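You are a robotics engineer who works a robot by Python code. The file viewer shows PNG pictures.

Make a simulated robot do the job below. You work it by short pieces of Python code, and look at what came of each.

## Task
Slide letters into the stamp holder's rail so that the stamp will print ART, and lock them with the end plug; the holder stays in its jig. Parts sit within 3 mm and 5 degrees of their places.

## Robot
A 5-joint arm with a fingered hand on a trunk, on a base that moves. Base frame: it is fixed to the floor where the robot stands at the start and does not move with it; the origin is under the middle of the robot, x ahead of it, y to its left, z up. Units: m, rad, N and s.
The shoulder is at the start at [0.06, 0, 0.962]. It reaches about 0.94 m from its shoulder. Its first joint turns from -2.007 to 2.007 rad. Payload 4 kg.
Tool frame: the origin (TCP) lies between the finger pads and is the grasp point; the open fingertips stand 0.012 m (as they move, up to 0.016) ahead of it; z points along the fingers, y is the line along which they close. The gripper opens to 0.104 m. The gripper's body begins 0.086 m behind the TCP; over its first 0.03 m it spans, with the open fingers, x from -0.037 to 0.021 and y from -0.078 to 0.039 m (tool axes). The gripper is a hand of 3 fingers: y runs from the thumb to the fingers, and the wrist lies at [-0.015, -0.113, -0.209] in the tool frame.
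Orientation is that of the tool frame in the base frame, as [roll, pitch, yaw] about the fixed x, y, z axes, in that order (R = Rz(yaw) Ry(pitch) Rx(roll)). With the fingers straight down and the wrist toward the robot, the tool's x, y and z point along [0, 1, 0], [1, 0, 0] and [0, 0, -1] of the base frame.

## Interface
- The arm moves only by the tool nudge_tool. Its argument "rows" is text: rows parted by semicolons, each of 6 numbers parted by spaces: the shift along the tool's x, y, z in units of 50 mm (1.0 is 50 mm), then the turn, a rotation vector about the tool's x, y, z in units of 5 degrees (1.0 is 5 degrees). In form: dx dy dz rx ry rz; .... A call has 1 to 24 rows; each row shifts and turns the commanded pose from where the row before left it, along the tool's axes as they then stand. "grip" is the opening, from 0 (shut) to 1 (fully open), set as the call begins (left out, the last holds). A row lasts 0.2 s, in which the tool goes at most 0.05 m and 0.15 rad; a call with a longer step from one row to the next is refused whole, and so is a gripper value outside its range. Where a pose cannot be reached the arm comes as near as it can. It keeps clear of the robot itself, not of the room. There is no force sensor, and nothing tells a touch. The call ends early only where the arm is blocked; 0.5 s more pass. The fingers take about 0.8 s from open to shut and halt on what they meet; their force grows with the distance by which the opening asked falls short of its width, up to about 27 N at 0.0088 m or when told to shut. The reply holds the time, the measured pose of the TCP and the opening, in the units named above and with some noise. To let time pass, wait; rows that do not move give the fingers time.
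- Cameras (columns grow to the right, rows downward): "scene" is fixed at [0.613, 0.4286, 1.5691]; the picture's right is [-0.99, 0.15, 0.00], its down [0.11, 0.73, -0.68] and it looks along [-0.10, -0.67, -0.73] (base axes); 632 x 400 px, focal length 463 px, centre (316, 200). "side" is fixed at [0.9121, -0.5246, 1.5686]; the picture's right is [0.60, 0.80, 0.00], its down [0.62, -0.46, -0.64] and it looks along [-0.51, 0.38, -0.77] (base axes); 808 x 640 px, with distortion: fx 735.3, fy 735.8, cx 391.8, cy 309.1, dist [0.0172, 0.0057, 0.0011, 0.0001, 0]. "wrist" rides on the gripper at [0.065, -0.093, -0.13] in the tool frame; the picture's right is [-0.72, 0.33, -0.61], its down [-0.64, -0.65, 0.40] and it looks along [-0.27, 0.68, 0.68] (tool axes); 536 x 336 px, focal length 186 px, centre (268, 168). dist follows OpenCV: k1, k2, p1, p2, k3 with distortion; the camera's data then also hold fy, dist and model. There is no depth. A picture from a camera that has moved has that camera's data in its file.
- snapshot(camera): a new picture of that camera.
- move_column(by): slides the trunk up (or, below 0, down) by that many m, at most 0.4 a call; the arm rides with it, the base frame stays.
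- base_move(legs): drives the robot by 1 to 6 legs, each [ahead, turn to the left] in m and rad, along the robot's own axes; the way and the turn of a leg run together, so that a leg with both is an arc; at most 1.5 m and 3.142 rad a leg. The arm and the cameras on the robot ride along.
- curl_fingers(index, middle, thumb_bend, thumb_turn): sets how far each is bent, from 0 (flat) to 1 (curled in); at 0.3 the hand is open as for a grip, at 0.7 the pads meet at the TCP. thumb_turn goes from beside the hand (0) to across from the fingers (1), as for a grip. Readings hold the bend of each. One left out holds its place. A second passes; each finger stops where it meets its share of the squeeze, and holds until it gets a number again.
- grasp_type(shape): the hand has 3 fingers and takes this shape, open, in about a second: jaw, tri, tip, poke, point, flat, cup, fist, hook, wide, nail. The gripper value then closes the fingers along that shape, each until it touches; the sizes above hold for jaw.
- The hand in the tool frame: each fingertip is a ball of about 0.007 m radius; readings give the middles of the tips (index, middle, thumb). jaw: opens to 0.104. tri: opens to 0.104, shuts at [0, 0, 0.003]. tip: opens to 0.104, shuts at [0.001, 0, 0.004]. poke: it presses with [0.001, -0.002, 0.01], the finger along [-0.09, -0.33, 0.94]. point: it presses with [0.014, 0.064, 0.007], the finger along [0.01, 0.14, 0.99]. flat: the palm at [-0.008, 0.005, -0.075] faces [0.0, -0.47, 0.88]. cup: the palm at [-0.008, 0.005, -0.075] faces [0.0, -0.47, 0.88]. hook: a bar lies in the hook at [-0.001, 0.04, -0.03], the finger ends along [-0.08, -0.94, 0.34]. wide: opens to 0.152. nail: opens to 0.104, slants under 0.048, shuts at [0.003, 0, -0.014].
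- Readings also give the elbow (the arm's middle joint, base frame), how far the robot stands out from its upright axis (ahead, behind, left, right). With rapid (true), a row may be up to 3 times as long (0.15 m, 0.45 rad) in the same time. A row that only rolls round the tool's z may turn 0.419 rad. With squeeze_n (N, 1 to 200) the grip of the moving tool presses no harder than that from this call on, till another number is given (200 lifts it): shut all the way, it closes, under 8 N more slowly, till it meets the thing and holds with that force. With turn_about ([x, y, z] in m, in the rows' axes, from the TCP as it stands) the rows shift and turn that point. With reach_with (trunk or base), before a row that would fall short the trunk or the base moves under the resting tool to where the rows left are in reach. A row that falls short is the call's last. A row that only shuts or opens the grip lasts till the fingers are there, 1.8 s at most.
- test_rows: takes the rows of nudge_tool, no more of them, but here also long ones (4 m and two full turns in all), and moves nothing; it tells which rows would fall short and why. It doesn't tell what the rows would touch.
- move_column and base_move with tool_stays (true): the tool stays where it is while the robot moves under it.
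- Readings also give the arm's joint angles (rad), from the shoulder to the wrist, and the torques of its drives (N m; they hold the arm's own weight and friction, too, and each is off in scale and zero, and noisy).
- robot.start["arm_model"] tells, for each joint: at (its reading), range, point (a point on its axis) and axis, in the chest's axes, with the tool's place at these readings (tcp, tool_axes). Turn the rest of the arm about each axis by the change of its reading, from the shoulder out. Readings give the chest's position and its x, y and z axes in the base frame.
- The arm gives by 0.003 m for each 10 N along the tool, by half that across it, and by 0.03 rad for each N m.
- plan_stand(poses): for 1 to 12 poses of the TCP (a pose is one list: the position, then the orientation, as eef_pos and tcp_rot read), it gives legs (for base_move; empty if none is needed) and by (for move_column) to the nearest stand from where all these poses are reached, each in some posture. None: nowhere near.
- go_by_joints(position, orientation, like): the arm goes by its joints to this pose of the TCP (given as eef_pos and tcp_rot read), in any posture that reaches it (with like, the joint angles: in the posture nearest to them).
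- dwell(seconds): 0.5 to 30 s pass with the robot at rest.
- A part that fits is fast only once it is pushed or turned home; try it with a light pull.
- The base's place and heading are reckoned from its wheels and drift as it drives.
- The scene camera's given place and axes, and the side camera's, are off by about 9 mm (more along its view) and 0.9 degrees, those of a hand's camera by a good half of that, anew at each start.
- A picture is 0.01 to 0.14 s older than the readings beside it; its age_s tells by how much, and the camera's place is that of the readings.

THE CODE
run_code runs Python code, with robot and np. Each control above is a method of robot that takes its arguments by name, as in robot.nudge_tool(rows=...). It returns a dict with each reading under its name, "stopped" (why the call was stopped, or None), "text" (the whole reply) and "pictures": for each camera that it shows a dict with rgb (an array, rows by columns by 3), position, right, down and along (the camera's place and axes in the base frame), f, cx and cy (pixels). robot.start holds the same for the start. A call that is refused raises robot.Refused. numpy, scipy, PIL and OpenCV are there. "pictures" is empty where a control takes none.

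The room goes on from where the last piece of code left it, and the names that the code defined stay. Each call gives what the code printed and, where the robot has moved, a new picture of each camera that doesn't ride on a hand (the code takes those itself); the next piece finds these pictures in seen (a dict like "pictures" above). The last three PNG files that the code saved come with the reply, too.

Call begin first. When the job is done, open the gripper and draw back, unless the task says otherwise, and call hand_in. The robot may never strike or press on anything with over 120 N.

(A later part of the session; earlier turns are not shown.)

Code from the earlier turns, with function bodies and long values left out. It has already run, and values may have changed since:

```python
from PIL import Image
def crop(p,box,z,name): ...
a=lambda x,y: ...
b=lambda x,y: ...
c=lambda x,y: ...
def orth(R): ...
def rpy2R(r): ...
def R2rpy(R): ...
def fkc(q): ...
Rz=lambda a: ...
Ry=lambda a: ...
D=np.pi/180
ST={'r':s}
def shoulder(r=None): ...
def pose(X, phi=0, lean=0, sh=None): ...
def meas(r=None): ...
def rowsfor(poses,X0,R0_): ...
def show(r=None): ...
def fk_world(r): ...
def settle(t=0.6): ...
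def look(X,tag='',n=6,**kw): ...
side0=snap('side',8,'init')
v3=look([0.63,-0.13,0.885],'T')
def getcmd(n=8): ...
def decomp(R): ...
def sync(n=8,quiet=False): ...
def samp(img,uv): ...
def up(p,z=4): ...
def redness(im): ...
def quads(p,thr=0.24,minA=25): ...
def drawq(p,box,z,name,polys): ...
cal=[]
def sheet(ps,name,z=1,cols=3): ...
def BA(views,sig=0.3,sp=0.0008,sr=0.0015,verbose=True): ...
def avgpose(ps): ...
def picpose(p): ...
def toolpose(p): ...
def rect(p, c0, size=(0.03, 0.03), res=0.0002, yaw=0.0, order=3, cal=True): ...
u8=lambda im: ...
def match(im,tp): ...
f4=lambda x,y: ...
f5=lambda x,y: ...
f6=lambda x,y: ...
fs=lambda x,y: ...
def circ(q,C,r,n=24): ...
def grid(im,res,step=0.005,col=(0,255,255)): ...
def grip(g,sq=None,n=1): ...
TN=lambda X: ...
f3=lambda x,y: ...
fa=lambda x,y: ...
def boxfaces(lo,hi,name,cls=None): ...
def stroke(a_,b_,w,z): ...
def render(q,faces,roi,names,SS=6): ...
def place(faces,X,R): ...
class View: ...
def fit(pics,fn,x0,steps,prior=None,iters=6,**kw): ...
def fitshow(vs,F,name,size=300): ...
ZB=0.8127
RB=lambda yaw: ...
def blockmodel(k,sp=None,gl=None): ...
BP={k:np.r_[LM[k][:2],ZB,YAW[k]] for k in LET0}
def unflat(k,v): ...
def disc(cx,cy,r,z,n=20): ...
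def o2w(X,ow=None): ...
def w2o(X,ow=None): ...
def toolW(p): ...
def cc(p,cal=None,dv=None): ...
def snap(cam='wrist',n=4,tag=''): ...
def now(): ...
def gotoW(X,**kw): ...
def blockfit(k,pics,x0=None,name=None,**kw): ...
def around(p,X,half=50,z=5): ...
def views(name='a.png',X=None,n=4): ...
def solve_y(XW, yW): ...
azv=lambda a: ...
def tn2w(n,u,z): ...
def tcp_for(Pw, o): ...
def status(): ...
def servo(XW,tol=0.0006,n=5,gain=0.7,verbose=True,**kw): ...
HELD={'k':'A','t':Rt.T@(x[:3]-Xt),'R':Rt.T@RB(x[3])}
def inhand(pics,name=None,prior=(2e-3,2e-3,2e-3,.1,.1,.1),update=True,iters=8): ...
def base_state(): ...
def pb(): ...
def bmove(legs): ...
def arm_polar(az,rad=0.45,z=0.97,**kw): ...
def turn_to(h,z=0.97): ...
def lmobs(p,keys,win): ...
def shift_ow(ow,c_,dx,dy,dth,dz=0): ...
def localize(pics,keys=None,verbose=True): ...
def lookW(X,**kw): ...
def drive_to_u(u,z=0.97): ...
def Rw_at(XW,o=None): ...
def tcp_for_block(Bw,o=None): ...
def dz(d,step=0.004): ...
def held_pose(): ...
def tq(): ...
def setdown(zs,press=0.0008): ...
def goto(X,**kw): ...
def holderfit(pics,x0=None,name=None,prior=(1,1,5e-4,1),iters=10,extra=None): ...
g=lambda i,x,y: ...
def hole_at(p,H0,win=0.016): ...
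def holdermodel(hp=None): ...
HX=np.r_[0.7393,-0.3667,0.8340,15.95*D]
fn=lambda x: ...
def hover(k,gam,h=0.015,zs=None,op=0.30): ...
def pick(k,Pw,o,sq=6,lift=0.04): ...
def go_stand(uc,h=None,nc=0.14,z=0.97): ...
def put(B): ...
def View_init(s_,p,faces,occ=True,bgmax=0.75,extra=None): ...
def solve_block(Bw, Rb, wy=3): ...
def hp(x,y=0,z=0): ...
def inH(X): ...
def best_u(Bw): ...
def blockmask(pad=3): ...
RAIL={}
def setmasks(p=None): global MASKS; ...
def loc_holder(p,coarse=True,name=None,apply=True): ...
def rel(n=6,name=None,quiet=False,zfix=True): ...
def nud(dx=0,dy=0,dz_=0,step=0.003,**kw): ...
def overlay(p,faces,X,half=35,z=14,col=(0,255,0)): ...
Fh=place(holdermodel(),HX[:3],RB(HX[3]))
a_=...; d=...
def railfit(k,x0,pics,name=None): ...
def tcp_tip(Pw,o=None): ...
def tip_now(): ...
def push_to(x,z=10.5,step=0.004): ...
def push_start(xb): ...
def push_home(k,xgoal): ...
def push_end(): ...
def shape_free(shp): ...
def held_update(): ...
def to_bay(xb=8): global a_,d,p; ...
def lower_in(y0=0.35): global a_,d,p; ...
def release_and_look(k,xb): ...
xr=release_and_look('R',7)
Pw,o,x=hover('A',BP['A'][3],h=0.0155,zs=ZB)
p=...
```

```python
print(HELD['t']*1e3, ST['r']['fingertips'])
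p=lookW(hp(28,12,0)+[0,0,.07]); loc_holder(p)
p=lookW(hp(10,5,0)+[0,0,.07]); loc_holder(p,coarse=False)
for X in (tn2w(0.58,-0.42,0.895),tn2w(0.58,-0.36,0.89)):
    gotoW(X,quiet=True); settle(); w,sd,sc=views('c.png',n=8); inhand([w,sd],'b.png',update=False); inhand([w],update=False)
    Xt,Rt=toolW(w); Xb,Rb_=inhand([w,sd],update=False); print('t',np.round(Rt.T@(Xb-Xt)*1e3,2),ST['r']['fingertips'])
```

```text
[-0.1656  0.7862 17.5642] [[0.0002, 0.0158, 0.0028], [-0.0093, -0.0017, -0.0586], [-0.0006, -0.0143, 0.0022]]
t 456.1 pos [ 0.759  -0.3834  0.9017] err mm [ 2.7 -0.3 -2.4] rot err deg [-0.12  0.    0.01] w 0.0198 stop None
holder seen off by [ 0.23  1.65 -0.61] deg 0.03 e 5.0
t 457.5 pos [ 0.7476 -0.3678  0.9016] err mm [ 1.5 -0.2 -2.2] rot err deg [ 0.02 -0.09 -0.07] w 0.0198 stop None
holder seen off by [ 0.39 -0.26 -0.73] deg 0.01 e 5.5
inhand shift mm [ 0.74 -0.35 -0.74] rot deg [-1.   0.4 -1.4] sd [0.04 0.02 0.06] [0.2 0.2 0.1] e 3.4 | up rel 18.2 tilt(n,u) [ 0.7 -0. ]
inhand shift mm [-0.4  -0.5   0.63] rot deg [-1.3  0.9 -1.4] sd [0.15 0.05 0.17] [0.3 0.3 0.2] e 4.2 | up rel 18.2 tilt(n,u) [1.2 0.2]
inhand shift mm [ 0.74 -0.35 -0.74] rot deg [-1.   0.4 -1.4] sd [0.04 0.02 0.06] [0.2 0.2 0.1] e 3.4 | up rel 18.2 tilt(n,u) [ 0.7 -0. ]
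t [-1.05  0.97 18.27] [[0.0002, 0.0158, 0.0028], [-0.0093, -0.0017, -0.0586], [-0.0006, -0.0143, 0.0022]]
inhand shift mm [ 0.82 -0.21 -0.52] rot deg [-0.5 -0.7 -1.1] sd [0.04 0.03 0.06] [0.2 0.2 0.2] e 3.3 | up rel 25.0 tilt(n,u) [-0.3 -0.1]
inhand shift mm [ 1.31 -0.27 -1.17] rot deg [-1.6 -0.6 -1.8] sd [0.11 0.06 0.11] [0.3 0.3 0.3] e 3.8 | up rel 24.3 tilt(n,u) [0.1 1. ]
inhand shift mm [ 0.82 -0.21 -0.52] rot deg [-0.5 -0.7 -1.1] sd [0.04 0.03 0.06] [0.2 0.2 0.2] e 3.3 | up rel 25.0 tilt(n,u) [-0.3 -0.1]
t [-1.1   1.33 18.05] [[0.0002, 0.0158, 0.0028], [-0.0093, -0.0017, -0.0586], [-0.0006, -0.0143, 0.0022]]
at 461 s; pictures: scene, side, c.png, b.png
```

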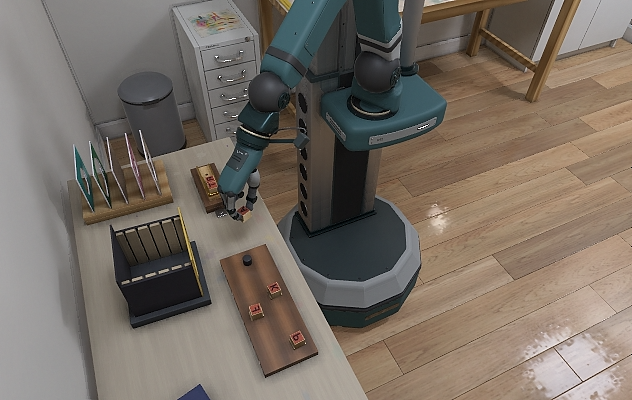

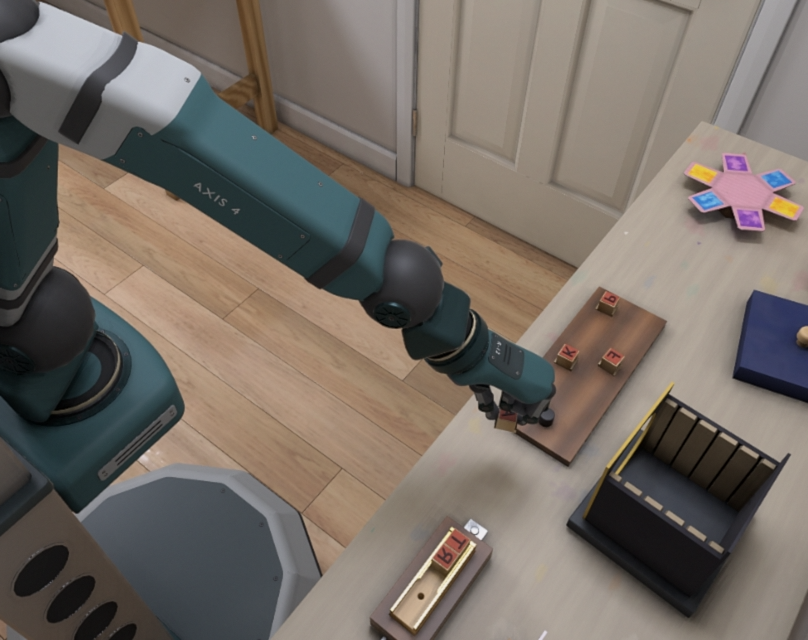

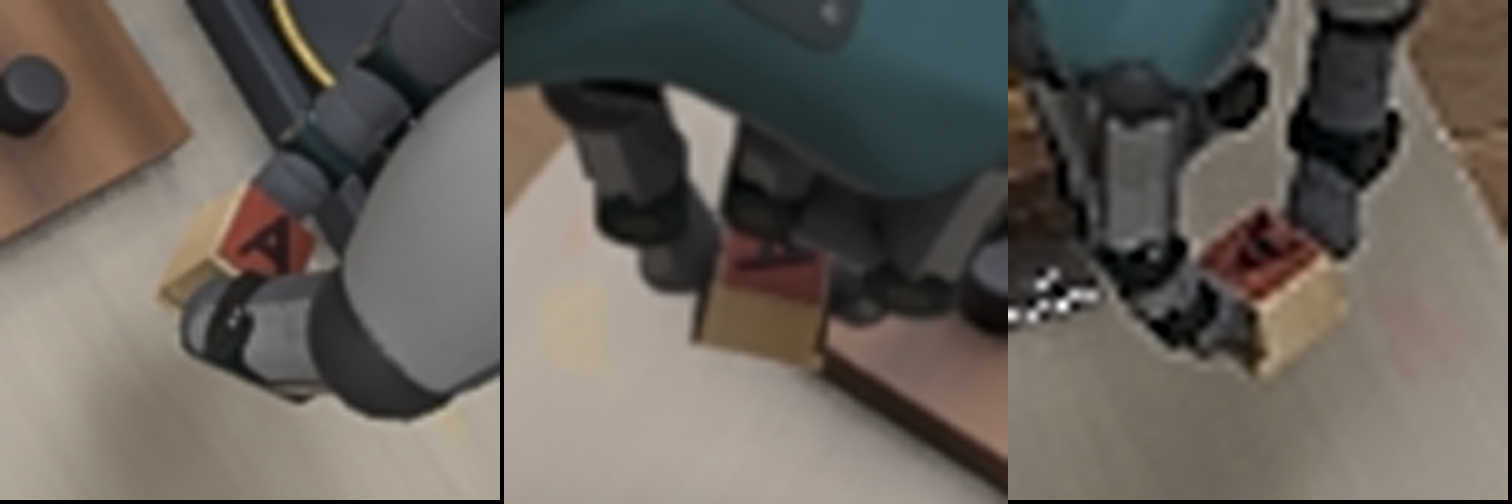

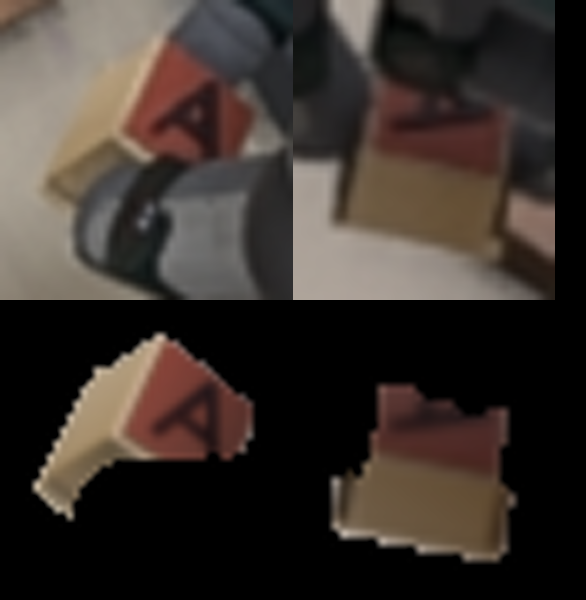

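```python
inhand([w,sd],update=True); HELD['t']=np.array([-1.07,1.2,18.3])*1e-3
to_bay()
if abs(a_[2])<1 and abs(d[1])<1.5:
    ok=lower_in()
    w,sd,sc=views('a.png',n=8); Xb,Rb_=inhand([w,sd],update=False); print(inH(Xb))
    Fb=[(v,'B'+c_) for v,c_ in place(blockmodel('A'),Xb,Rb_) if c_ not in('g','ign')]
    Image.fromarray(overlay(w,Fh+Fb,Xb,30,13)).save('c.png')
```

```text
inhand shift mm [ 0.82 -0.21 -0.52] rot deg [-0.5 -0.7 -1.1] sd [0.04 0.03 0.06] [0.2 0.2 0.2] e 3.3 | up rel 25.0 tilt(n,u) [-0.3 -0.1]
stand -0.6035607448023446
base tn [ 0.1376 -0.6639] heading rel 90.4 shoulder [ 0.1374 -0.606 ]
t 467.4 pos [ 0.7557 -0.3854  0.9043] err mm [-2.1 -2.1  0.8] rot err deg [-0.16 -0.08 -0.08] w 0.0198 stop None
holder seen off by [ 0.17 -0.42  0.21] deg -0.04 e 5.2
base tn [ 0.1381 -0.664 ] heading rel 90.4 shoulder [ 0.1379 -0.6058]
{'phi': np.float64(0.07782871812806431), 'lean': np.float64(-0.0019667663755752072)} [0.3285 0.0016 0.0022]
  servo [[0.8, 1.5, 0.5], [-1.5, 0.3, -0.2], [0.2, -0.2, 0.2]]
in holder frame mm [ 7.94 -0.15  8.91] deg [-0.1  0.2  0. ] | holder fit off [-0.32  0.14 -0.14] e 4.8 | meas-cmd [ 1.  -0.1 -0.5] tq [  0.45 -10.03  -7.34  -0.65   0.01]
inhand shift mm [-1.12  0.35  0.94] rot deg [3.5 0.9 1.7] sd [0.13 0.05 0.15] [0.3 0.3 0.3] e 4.6 | up rel 1.9 tilt(n,u) [ 0.  -3.8]
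inhand shift mm [-0.68  0.3   0.6 ] rot deg [ 3.7 -0.1  2.1] sd [0.14 0.04 0.16] [0.3 0.3 0.3] e 4.6 | up rel 2.2 tilt(n,u) [-0.9 -3.8]
in holder frame mm [ 8.04 -0.27  8.09] deg [-0.1  0.2 -0. ] | holder fit off [-0.83  0.11  0.23] e 4.7 | meas-cmd [0.4 0.3 0.7] tq [  0.34 -10.05  -7.32  -0.64   0.04]
in holder frame mm [7.08 0.44 6.15] deg [-0.1  0.2  0.1] | holder fit off [0.15 0.02 0.49] e 5.0 | meas-cmd [1.  0.6 0.2] tq [  0.43 -10.21  -7.17  -0.66   0.03]
in holder frame mm [ 7.29 -0.05  5.97] deg [-0.1  0.2  0.1] | holder fit off [-0.21  0.13  0.2 ] e 4.9 | meas-cmd [ 0.9 -0.4  1.2] tq [ 0.32 -9.99 -7.43 -0.76  0.05]
in holder frame mm [7.25 0.89 2.45] deg [-0.1  0.2 -0. ] | holder fit off [-0.04 -0.61  0.47] e 5.1 | meas-cmd [0.7 0.1 0.1] tq [  0.48 -10.3   -7.58  -0.83   0.05]
in holder frame mm [7.36 0.48 2.14] deg [-0.1  0.2  0.1] | holder fit off [-0.17 -0.16  0.21] e 4.9 | meas-cmd [1.1 0.2 0.8] tq [  0.59 -10.15  -7.67  -0.84   0.04]
in holder frame mm [7.4  0.48 0.53] deg [-0.1  0.2  0. ] | holder fit off [-0.48 -0.21  0.34] e 5.0 | meas-cmd [0.6 0.2 0.3] tq [  0.45 -10.3   -7.31  -0.76   0.03]
in holder frame mm [ 7.   -0.12  0.14] deg [-0.1  0.3  0. ] | holder fit off [-0.07 -0.21  0.8 ] e 5.0 | meas-cmd [ 0.8 -0.6  0.9] tq [ 0.31 -9.94 -6.93 -0.56  0.02]
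in holder frame mm [ 7.2  -0.45  0.81] deg [0.  0.3 0.1] | holder fit off [-0.26  0.33  0.07] e 4.9 | meas-cmd [ 0.8 -0.5  1.8] tq [ 0.29 -8.98 -5.84 -0.31  0.  ]
on the floor
inhand shift mm [-0.26  0.42  0.39] rot deg [1.1 0.  1.1] sd [0.09 0.06 0.1 ] [0.3 0.4 0.3] e 4.4 | up rel 1.2 tilt(n,u) [-0.3 -1.4]
[ 6.184  -0.1981  1.2754]
at 481 s; pictures: scene, side, b.png, a.png, c.png
```

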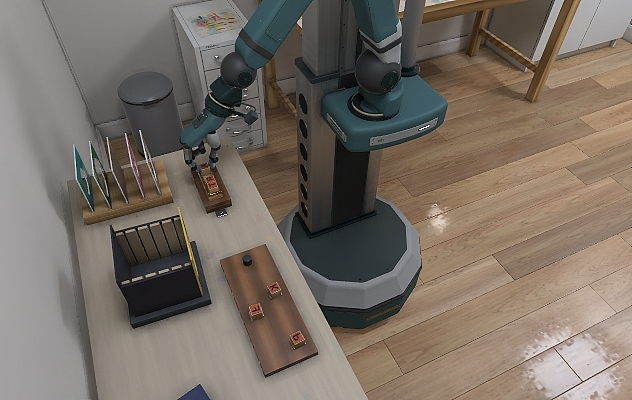

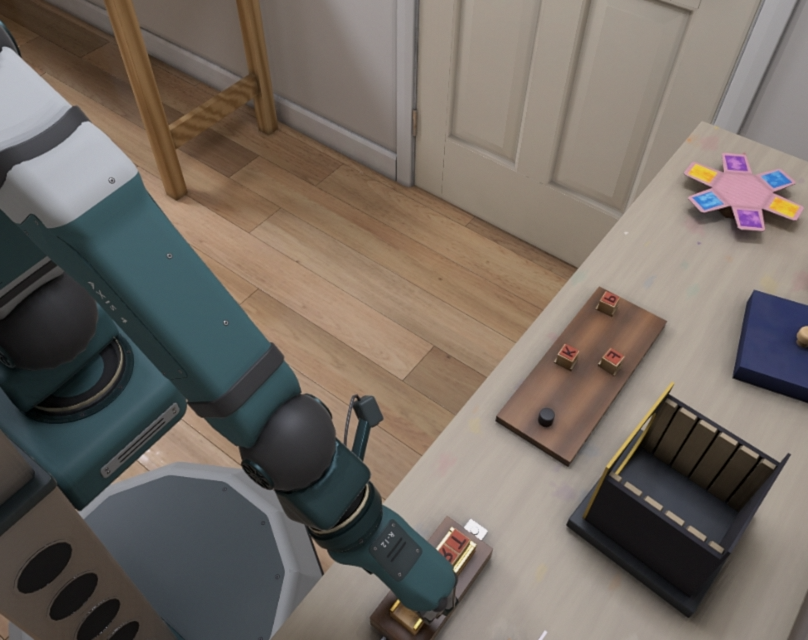

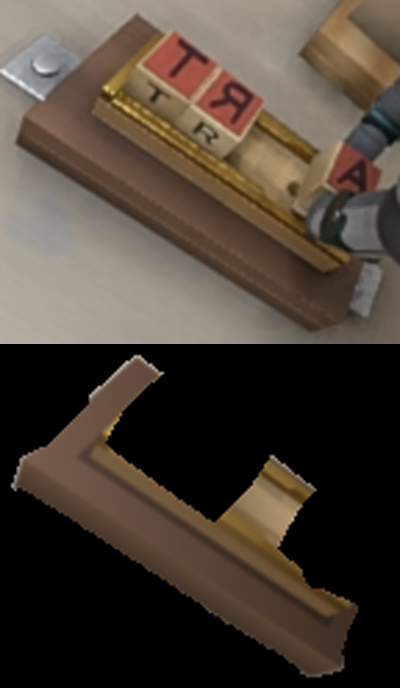

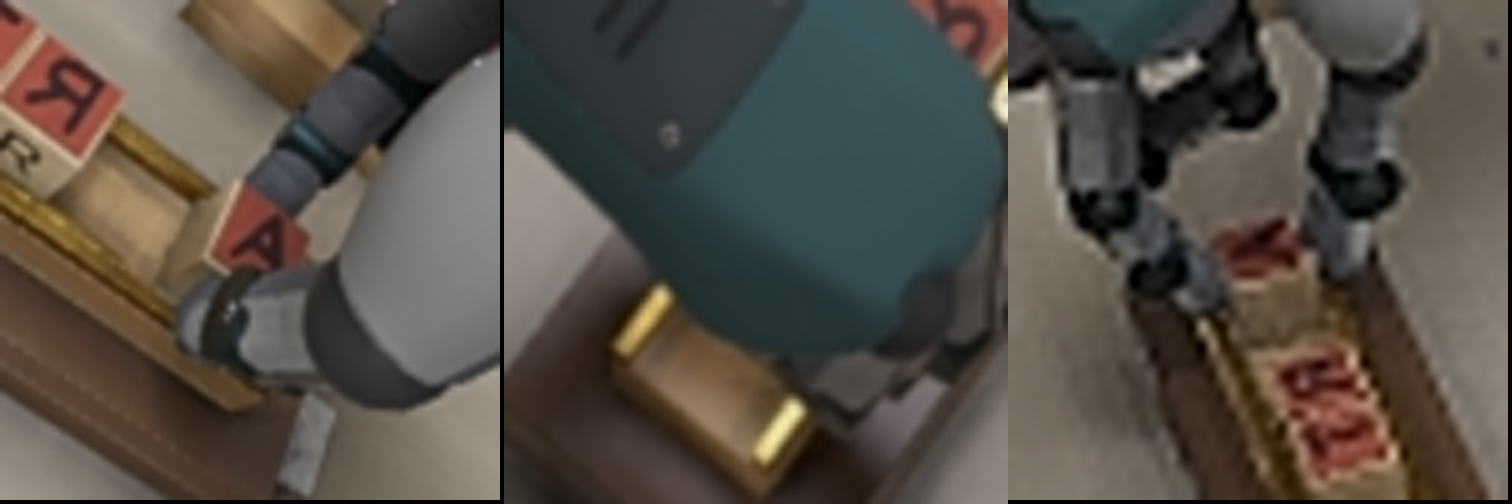

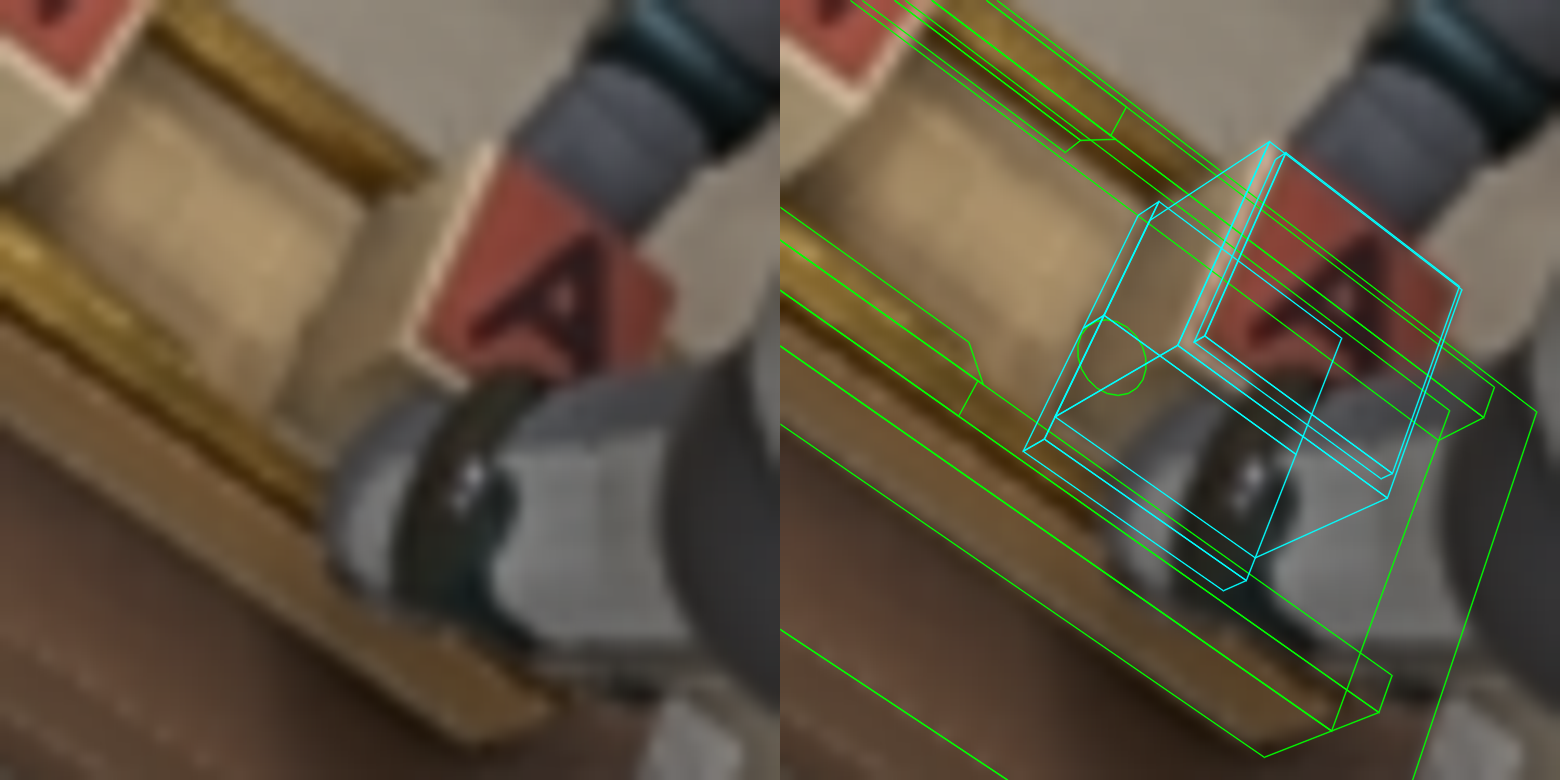

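```python
nud(0,0,0.6)
xr=release_and_look('A',7)
if abs(xr[1])<1.2 and abs(RAIL['A'][3]-HX[3])<3.5*D and xr[2]<2:
    push_start(xr[0]); push_home('A',-20)
    push_end(); p=lookW(hp(25,10,65),phi=0,lean=0); loc_holder(p,coarse=False); RAIL['A']=np.r_[hp(-20),HX[3]]; loc_holder(p,coarse=False)
    for k in 'TRA': railfit(k,RAIL[k],[p])
    crop(p,(130,90,350,260),5,'a.png')
```

```text
poke [[0.0014, 0.0072, 0.0044], [-0.0086, -0.0027, -0.0456], [0.0095, 0.0009, -0.0381]]
t 493.2 pos [ 0.7531 -0.3941  0.8965] err mm [ 0.4 -1.8  0.9] rot err deg [-0.35  0.17  0.01] w 0.0 stop None
holder seen off by [ 0.67 -0.25 -0.16] deg 0.02 e 5.5
A in holder frame [ 6.27  0.47 -0.72] yaw 0.4 e 4.8
  servo [[-0.1, 1.5, -1.7], [1.1, 0.2, 0.3], [-0.5, 0.3, 0.1]]
tip [31.7  0.4 10.4] [ 0.31 -9.77 -6.8  -0.69  0.03]
tip [19.8 -1.1 10.8] lag [ 0.1 -1.1  0.3] tq [ 0.39 -9.66 -6.86 -0.7   0.01] finger [0.0024, 0.0, 0.0032]
tip [ 6.7 -0.2 10.4] lag [-0.9 -0.2 -0.1] tq [ 0.34 -9.88 -6.91 -0.71  0.03] finger [0.0024, 0.0, 0.0032]
tip [ 2.2 -1.  11. ] lag [ 0.6 -1.   0.5] tq [ 0.44 -9.67 -6.9  -0.7   0.02] finger [0.0024, 0.0, 0.0032]
tip [ 0.2 -0.7  9.5] lag [ 0.2 -0.7 -1. ] tq [ 0.37 -9.99 -6.76 -0.7   0.02] finger [0.0024, 0.0, 0.0032]
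tip [-1.3  0.2 10.4] lag [ 0.2  0.2 -0.1] tq [ 0.37 -9.81 -6.81 -0.7   0.03] finger [0.0024, 0.0, 0.0032]
tip [-3.1 -1.   9.1] lag [-0.1 -1.  -1.4] tq [ 0.43 -9.69 -6.92 -0.7   0.03] finger [0.0024, 0.0, 0.0032]
tip [-5.2  0.6  9.7] lag [-0.7  0.6 -0.7] tq [ 0.18 -9.94 -6.72 -0.64  0.02] finger [0.0028, 0.0002, 0.0033]
tip [-5.7  0.8  9.7] lag [ 0.2  0.8 -0.8] tq [-0.08 -9.97 -6.75 -0.71  0.05] finger [0.0019, -0.0006, 0.003]
tip [-6.6  0.1 10. ] lag [ 0.9  0.1 -0.5] tq [-1.39 -9.66 -6.43 -0.54  0.11] finger [0.0019, -0.0006, 0.003]
at the stop
t 515.0 pos [ 0.7544 -0.3828  0.8968] err mm [-0.2 -0.8 -1.7] rot err deg [-0.03 -0.1   0.11] w 0.0 stop None
holder seen off by [-0.65  0.1   0.21] deg -0.03 e 5.7
holder seen off by [-0.12  0.13  0.08] deg 0.02 e 4.9
T in holder frame [-59.98  -0.44   1.26] yaw -0.1 e 5.0
R in holder frame [-40.08  -0.36   0.78] yaw -0.6 e 6.8
A in holder frame [-20.27  -0.34   1.  ] yaw 0.2 e 5.6
at 515 s; pictures: scene, side, b.png, a.png
```

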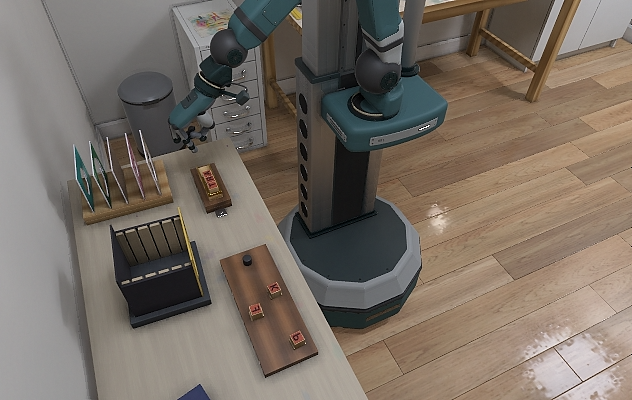

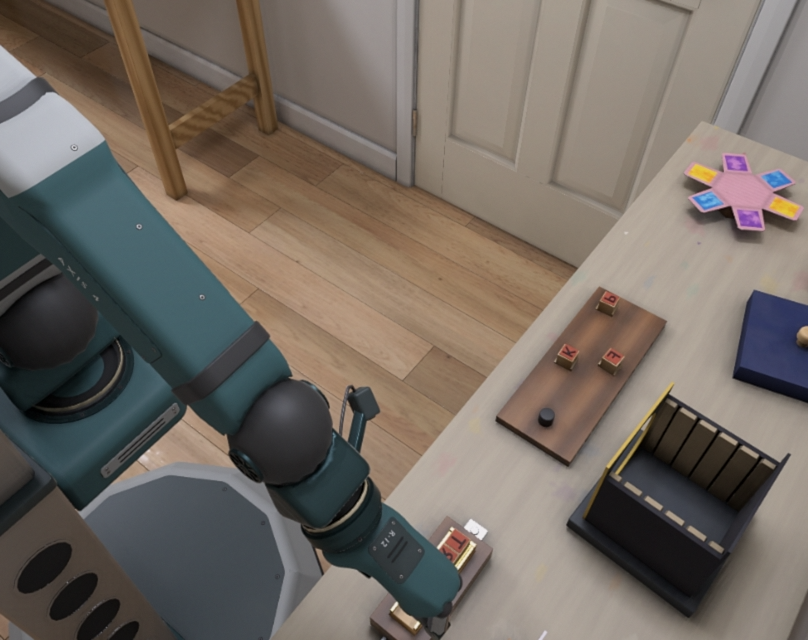

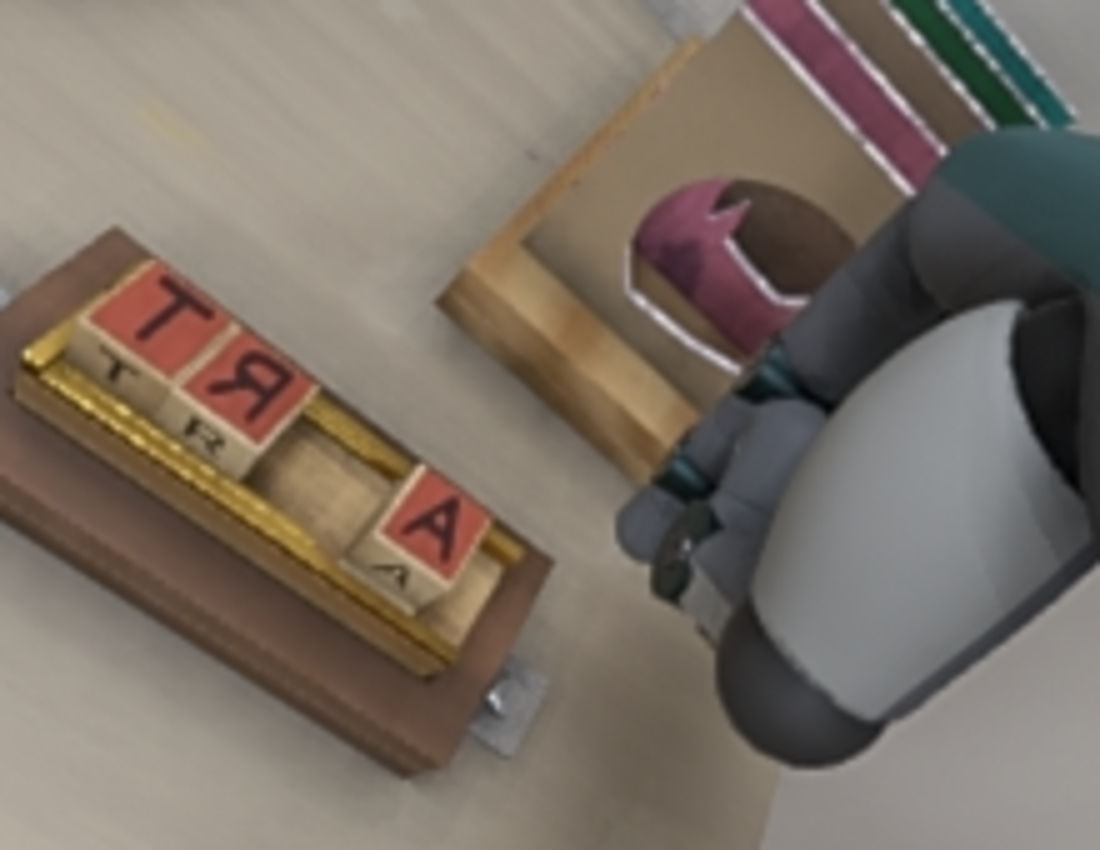

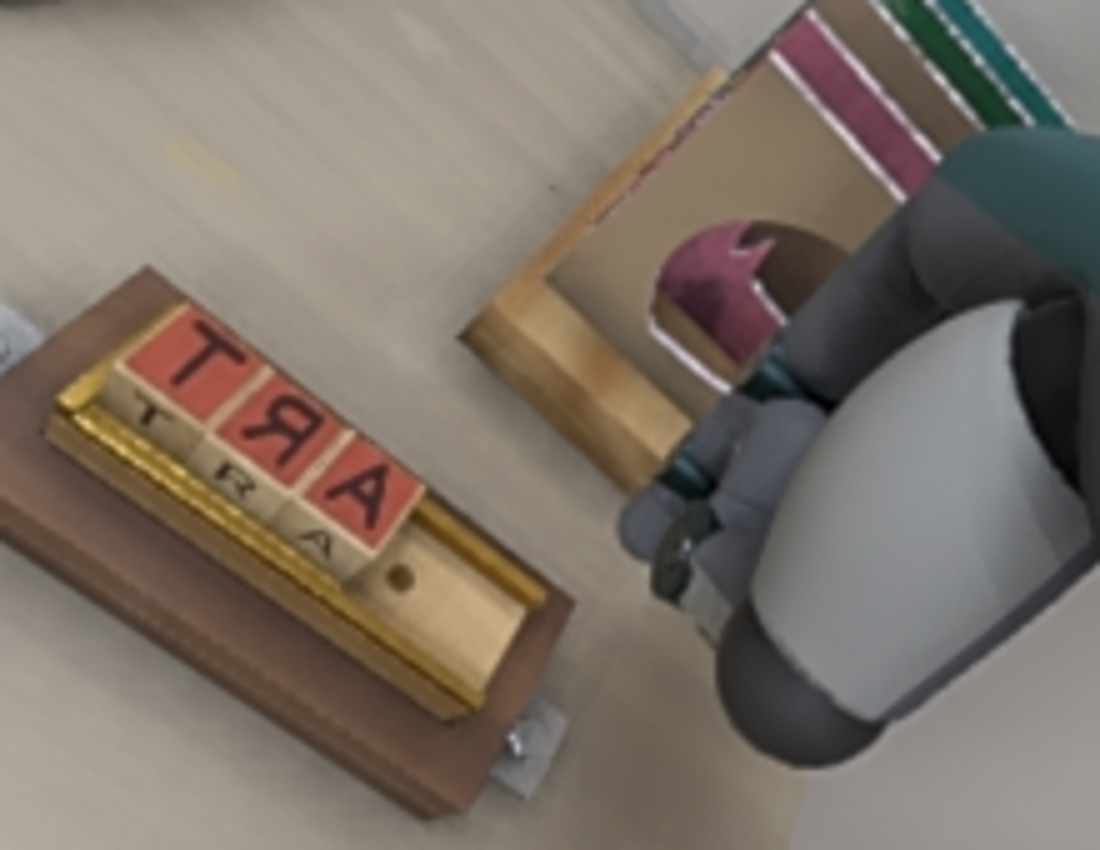

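```python
shape_free('tip'); grip(0.3)
pv=[lookW(tn2w(0.60,-0.22,0.91),phi=0,lean=0)]; localize(pv)
pv+=[lookW(tn2w(0.63,-0.32,0.88)),lookW(tn2w(0.60,-0.33,0.87)),lookW(tn2w(0.59,-0.30,0.88),lean=12*D)]
sdp=snap('side',8)
def plugmodel(r=8.5,h=15,pr=0,pl=0,n=24):
    t=np.linspace(0,2*np.pi,n+1); F=[]
    def wall(r,z0,z1,nm,m=6):
        return [(np.array([(r*np.cos(a0),r*np.sin(a0),z0),(r*np.cos(a1),r*np.sin(a1),z0),(r*np.cos(a1),r*np.sin(a1),z1),(r*np.cos(a0),r*np.sin(a0),z1)]),nm+str(i*m//n)) for i,(a0,a1) in enumerate(zip(t[:-1],t[1:]))]
    if pl: F+=wall(pr,-pl,0,'pin',1)
    F+=wall(r,0,h,'s',1)+[(disc(0,0,r,h,n),'top')]
    return [(v*1e-3,c_) for v,c_ in F]
fn=lambda x:place(plugmodel(x[3],x[4]),x[:3],np.eye(3))
x,sd_,vs,e=fit(pv[1:]+[v3,cal[0],cal[3],side0],fn,[0.6595,-0.1172,ZB,8.5,15],[2e-4,2e-4,2e-4,.2,.2],prior=[1,1,2e-4,3,3],occ=False,bgmax=0.98,iters=12)
print(x,TN(x),e); fitshow(vs,fn(x),'b.png'); PL=x.copy()
for q_ in pv[1:]+[sdp]:
    x,sd_,vs,e=fit([q_],lambda x:place(plugmodel(PL[3],PL[4]),np.r_[x,PL[2]],np.eye(3)),PL[:2],[2e-4,2e-4],occ=False,bgmax=0.98); print((x-PL[:2])*1e3,e)
```

```text
tip [[0.0005, 0.0581, 0.0027], [-0.009, -0.0046, -0.047], [-0.0005, -0.0564, 0.0015]]
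t 523.6 pos [ 0.6344 -0.0428  0.9069] err mm [ 1.6 -1.2 -2.7] rot err deg [ 0.01 -0.15 -0.14] w 0.0303 stop None
loc [{'P': 0.97, 'F': 0.96, 'K': 0.97}] rms px 0.04 shift mm [ 0.1  0.5 -0.5] dth 0.01
t 525.6 pos [ 0.6884 -0.1302  0.8808] err mm [-1.4 -0.7  0.7] rot err deg [ 0.02 -0.02 -0.  ] w 0.0303 stop None
t 526.9 pos [ 0.6641 -0.1504  0.8695] err mm [ 0.2 -2.8 -0.6] rot err deg [-0.06 -0.19 -0.25] w 0.0303 stop None
t 528.3 pos [ 0.6458 -0.1253  0.8804] err mm [ 0.  -3.7  0.3] rot err deg [-0.12  0.03 -0.24] w 0.0303 stop None
[ 0.66   -0.1178  0.8136  8.6744 15.2337] [ 0.6025 -0.2941] 2.7807493518826116
[0.0207 0.0229] 2.775970668639637
[0.3231 0.2552] 2.6648568398232464
[-0.3361 -0.0183] 2.8864389376083794
[-0.0957  0.1639] 2.9312166277517973
at 528 s; pictures: scene, side, b.png
```

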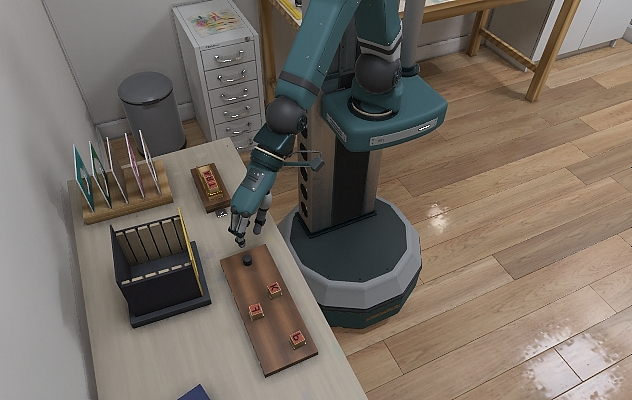

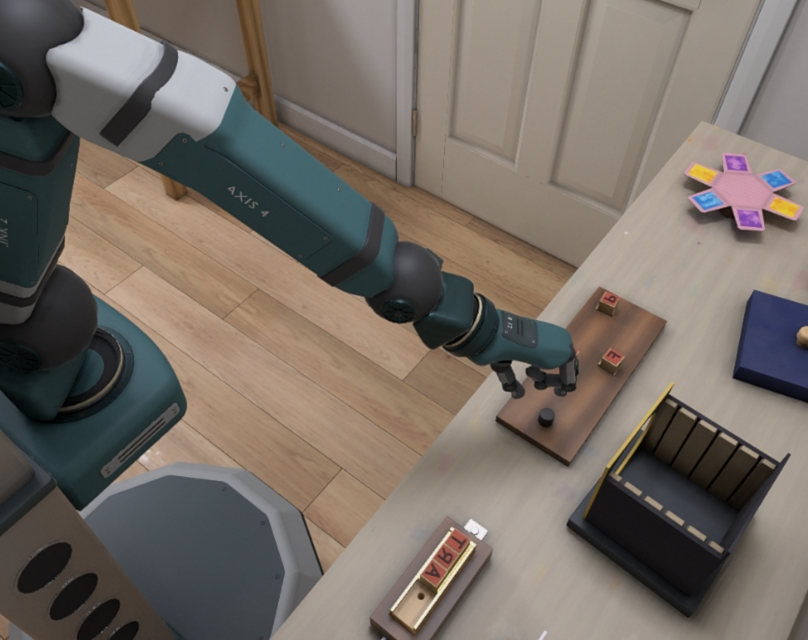

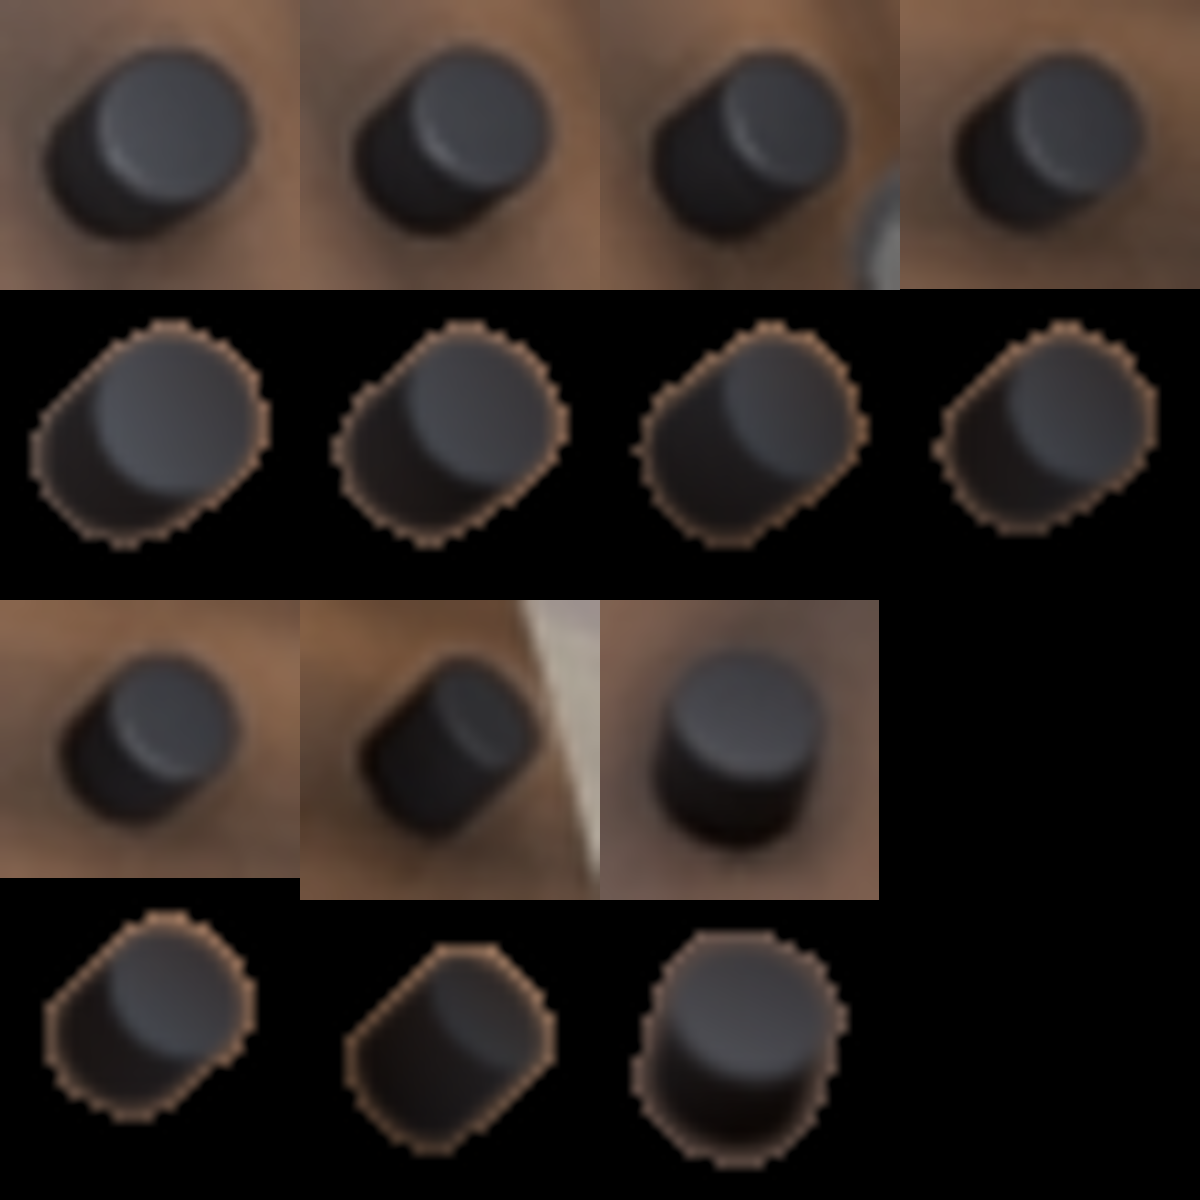

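```python
PLr,PLh=8.8,15.9
Pw=np.r_[PL[:2],ZB+0.0115]; o=dict(phi=0.,lean=0.)
sync(); gotoW(tcp_for(Pw,o)+[0,0,.045],quiet=True,**o); servo(tcp_for(Pw,o)+[0,0,.018],n=2,step=.015)
w,sd,sc=views('c.png',X=Pw)
x,sd_,vs,e=fit([sd],lambda x:place(plugmodel(PL[3],PL[4]),np.r_[x,PL[2]],np.eye(3)),PL[:2],[2e-4,2e-4],occ=False,bgmax=0.98); print('plug moved',(x-PL[:2])*1e3,e)
if np.linalg.norm(x-PL[:2])<0.002 and e<8:
    servo(tcp_for(Pw,o),step=.006,tol=0.0006); status(); w,sd,sc=views('a.png',X=Pw)
    Xt,Rt=toolW(w); print('plug in tool',Rt.T@(Pw-Xt)*1e3)
    Image.fromarray(overlay(w,place(plugmodel(PL[3],PL[4],n=12),PL[:3],np.eye(3)),Pw,30,12)).save('b.png')
```

```text
sync: dX mm [ 0.06 -0.38  0.12] dR [0.02 0.   0.01] res 0.0009
  servo [[-3.0, 0.1, 1.0], [0.1, 1.4, -0.0], [0.5, -0.1, -0.7]]
plug moved [-0.0486  0.1315] 2.9061748272733716
  servo [[-1.5, -0.5, 0.3], [0.4, -0.5, -0.1]]
TCP(W) [ 0.66   -0.1172  0.8276] tn [ 0.6027 -0.2935] clos az rel 32.3 phi,lean 0.0 0.0 meas-cmd [ 0.7  0.8 -0.1] w 0.0303 tips [0.0007, 0.0226, 0.0036] [0.0001, -0.0241, 0.0033] tq [  0.31 -13.9   -7.21  -0.64   0.02]
plug in tool [-0.7607 -0.3498  2.8247]
at 536 s; pictures: scene, side, c.png, a.png, b.png
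```

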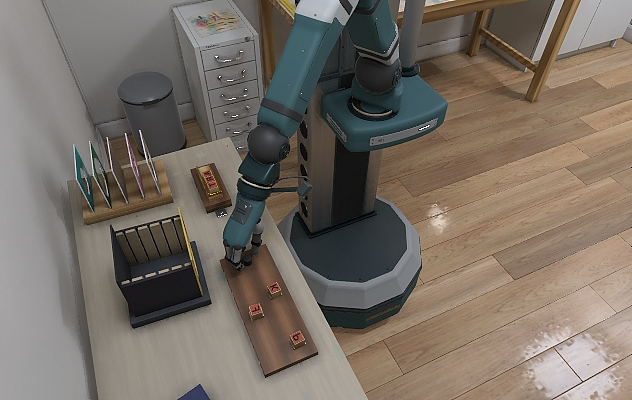

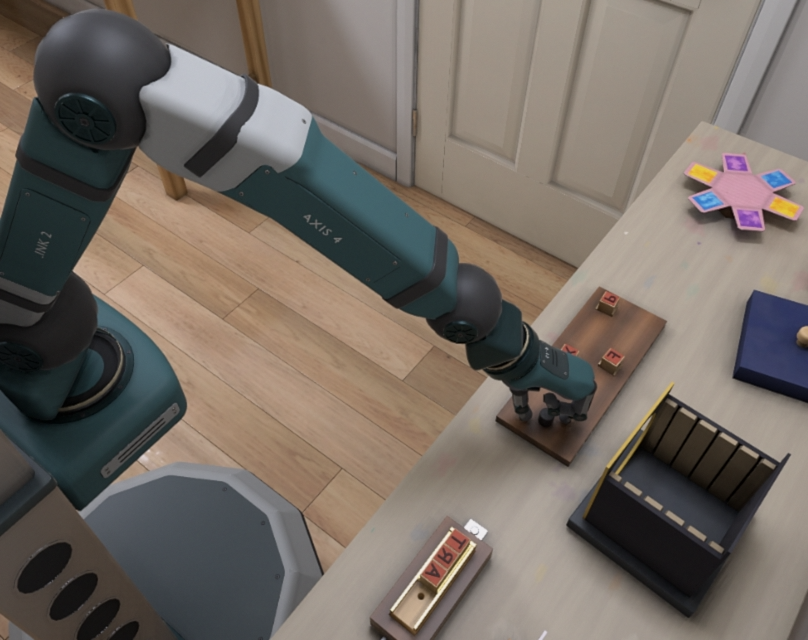

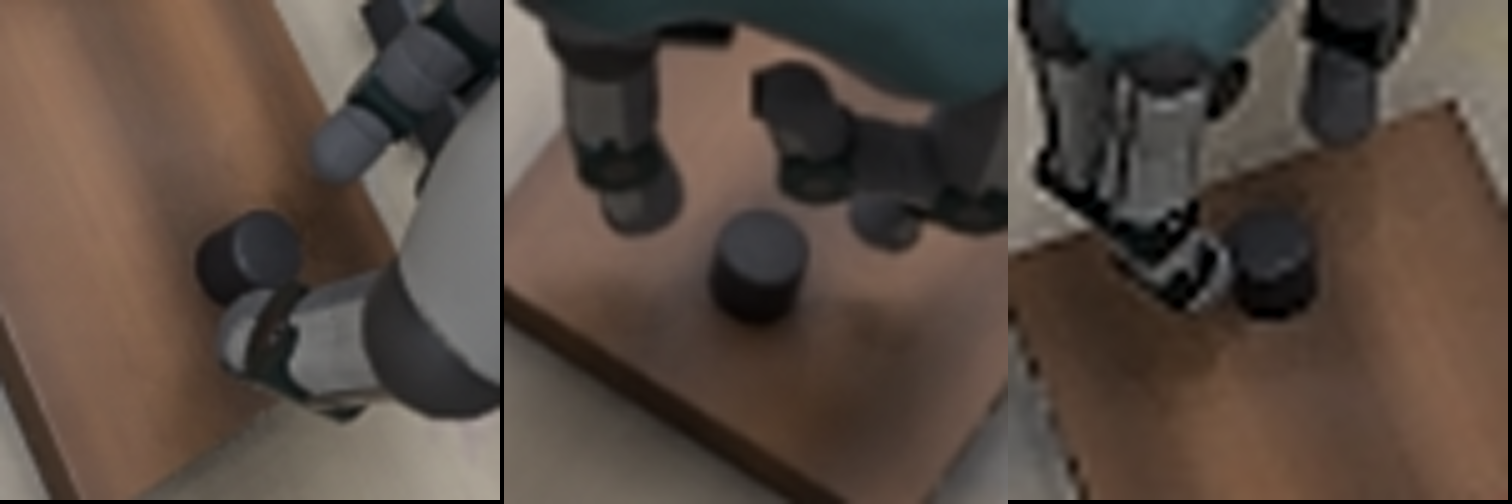

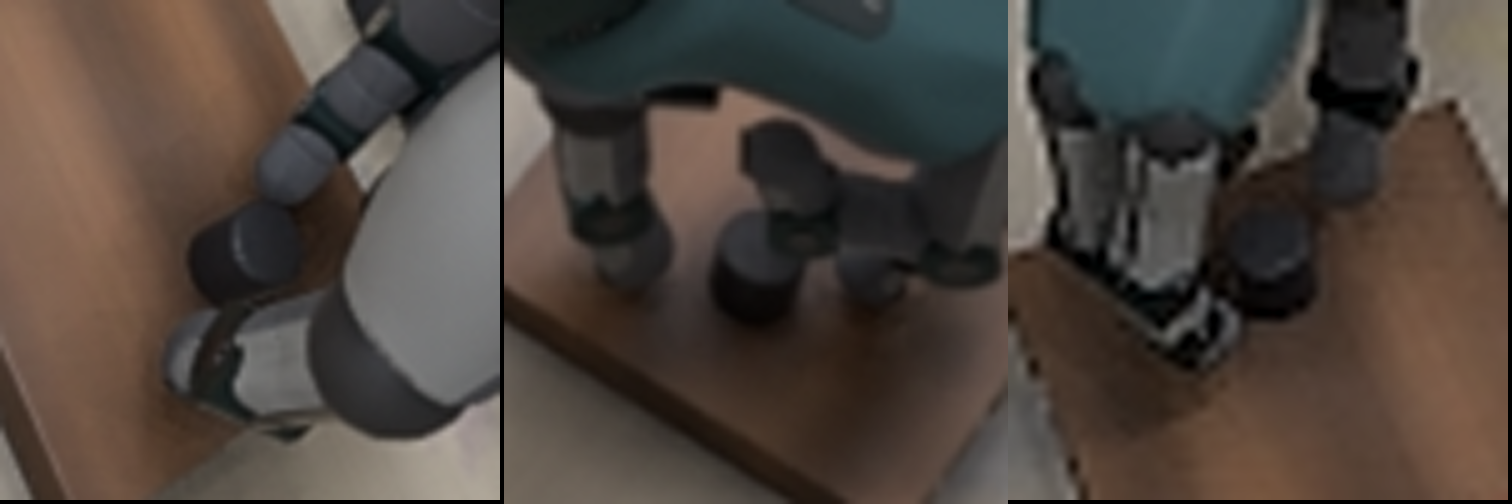

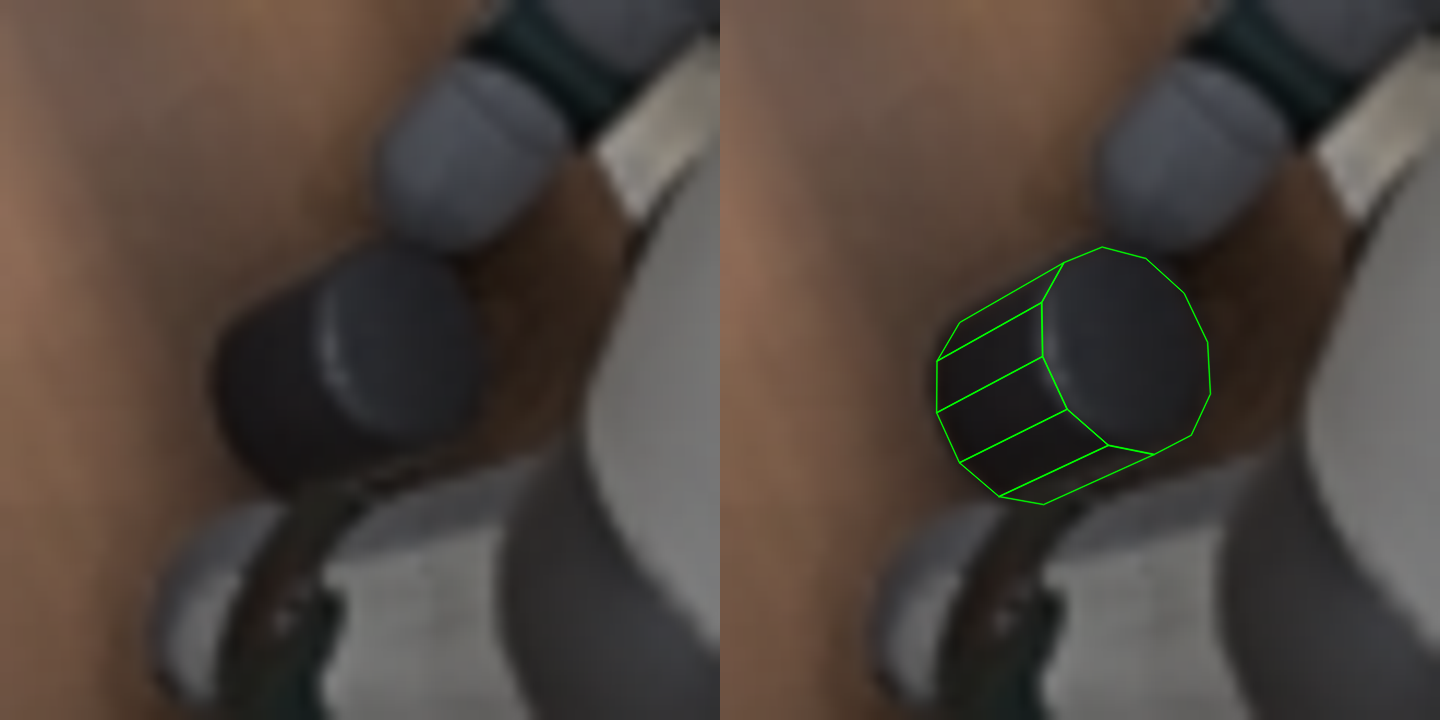

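```python
grip(0,sq=8); settle(); status(); w0_,sd0_,sc0_=views('c.png')
for i in range(5):
    dz(0.003,0.002); print(np.round((o2w(now()[0])-tcp_for(Pw,o))*1e3,1),tq(),ST['r']['gripper_width'])
    if tq()[3]<-1.3: print('heavy'); break
else:
    dz(0.03,0.008)
status(); w,sd,sc=views('a.png',n=8); crop(sd,(490,350,600,450),8,'b.png')
```

```text
TCP(W) [ 0.6605 -0.1168  0.828 ] tn [ 0.6032 -0.2933] clos az rel 32.3 phi,lean 0.0 0.0 meas-cmd [1.1 1.2 0.3] w 0.0125 tips [0.0013, 0.0125, 0.0043] [-0.0002, -0.0161, 0.0037] tq [  0.39 -14.06  -7.02  -0.54   0.03]
[ 0.7 -0.6  3.4] [  0.59 -13.69  -7.08  -0.48   0.01] 0.0125
[-1.  -0.1  6.1] [  0.29 -13.66  -7.11  -0.56   0.01] 0.0125
[-0.6 -0.6  9.1] [  0.46 -13.8   -7.42  -0.66   0.02] 0.0125
[-1.2 -0.4 10.9] [  0.44 -13.86  -7.41  -0.63   0.02] 0.0125
[-0.5 -0.5 14.5] [  0.44 -13.69  -7.48  -0.61   0.02] 0.0123
TCP(W) [ 0.6599 -0.118   0.872 ] tn [ 0.6023 -0.2943] clos az rel 32.3 phi,lean 0.0 0.0 meas-cmd [ 0.6  0.  -0.7] w 0.0123 tips [0.0002, 0.0121, 0.0044] [0.0005, -0.0144, 0.003] tq [  0.35 -13.19  -7.75  -0.65   0.03]
at 546 s; pictures: scene, side, c.png, a.png, b.png
```

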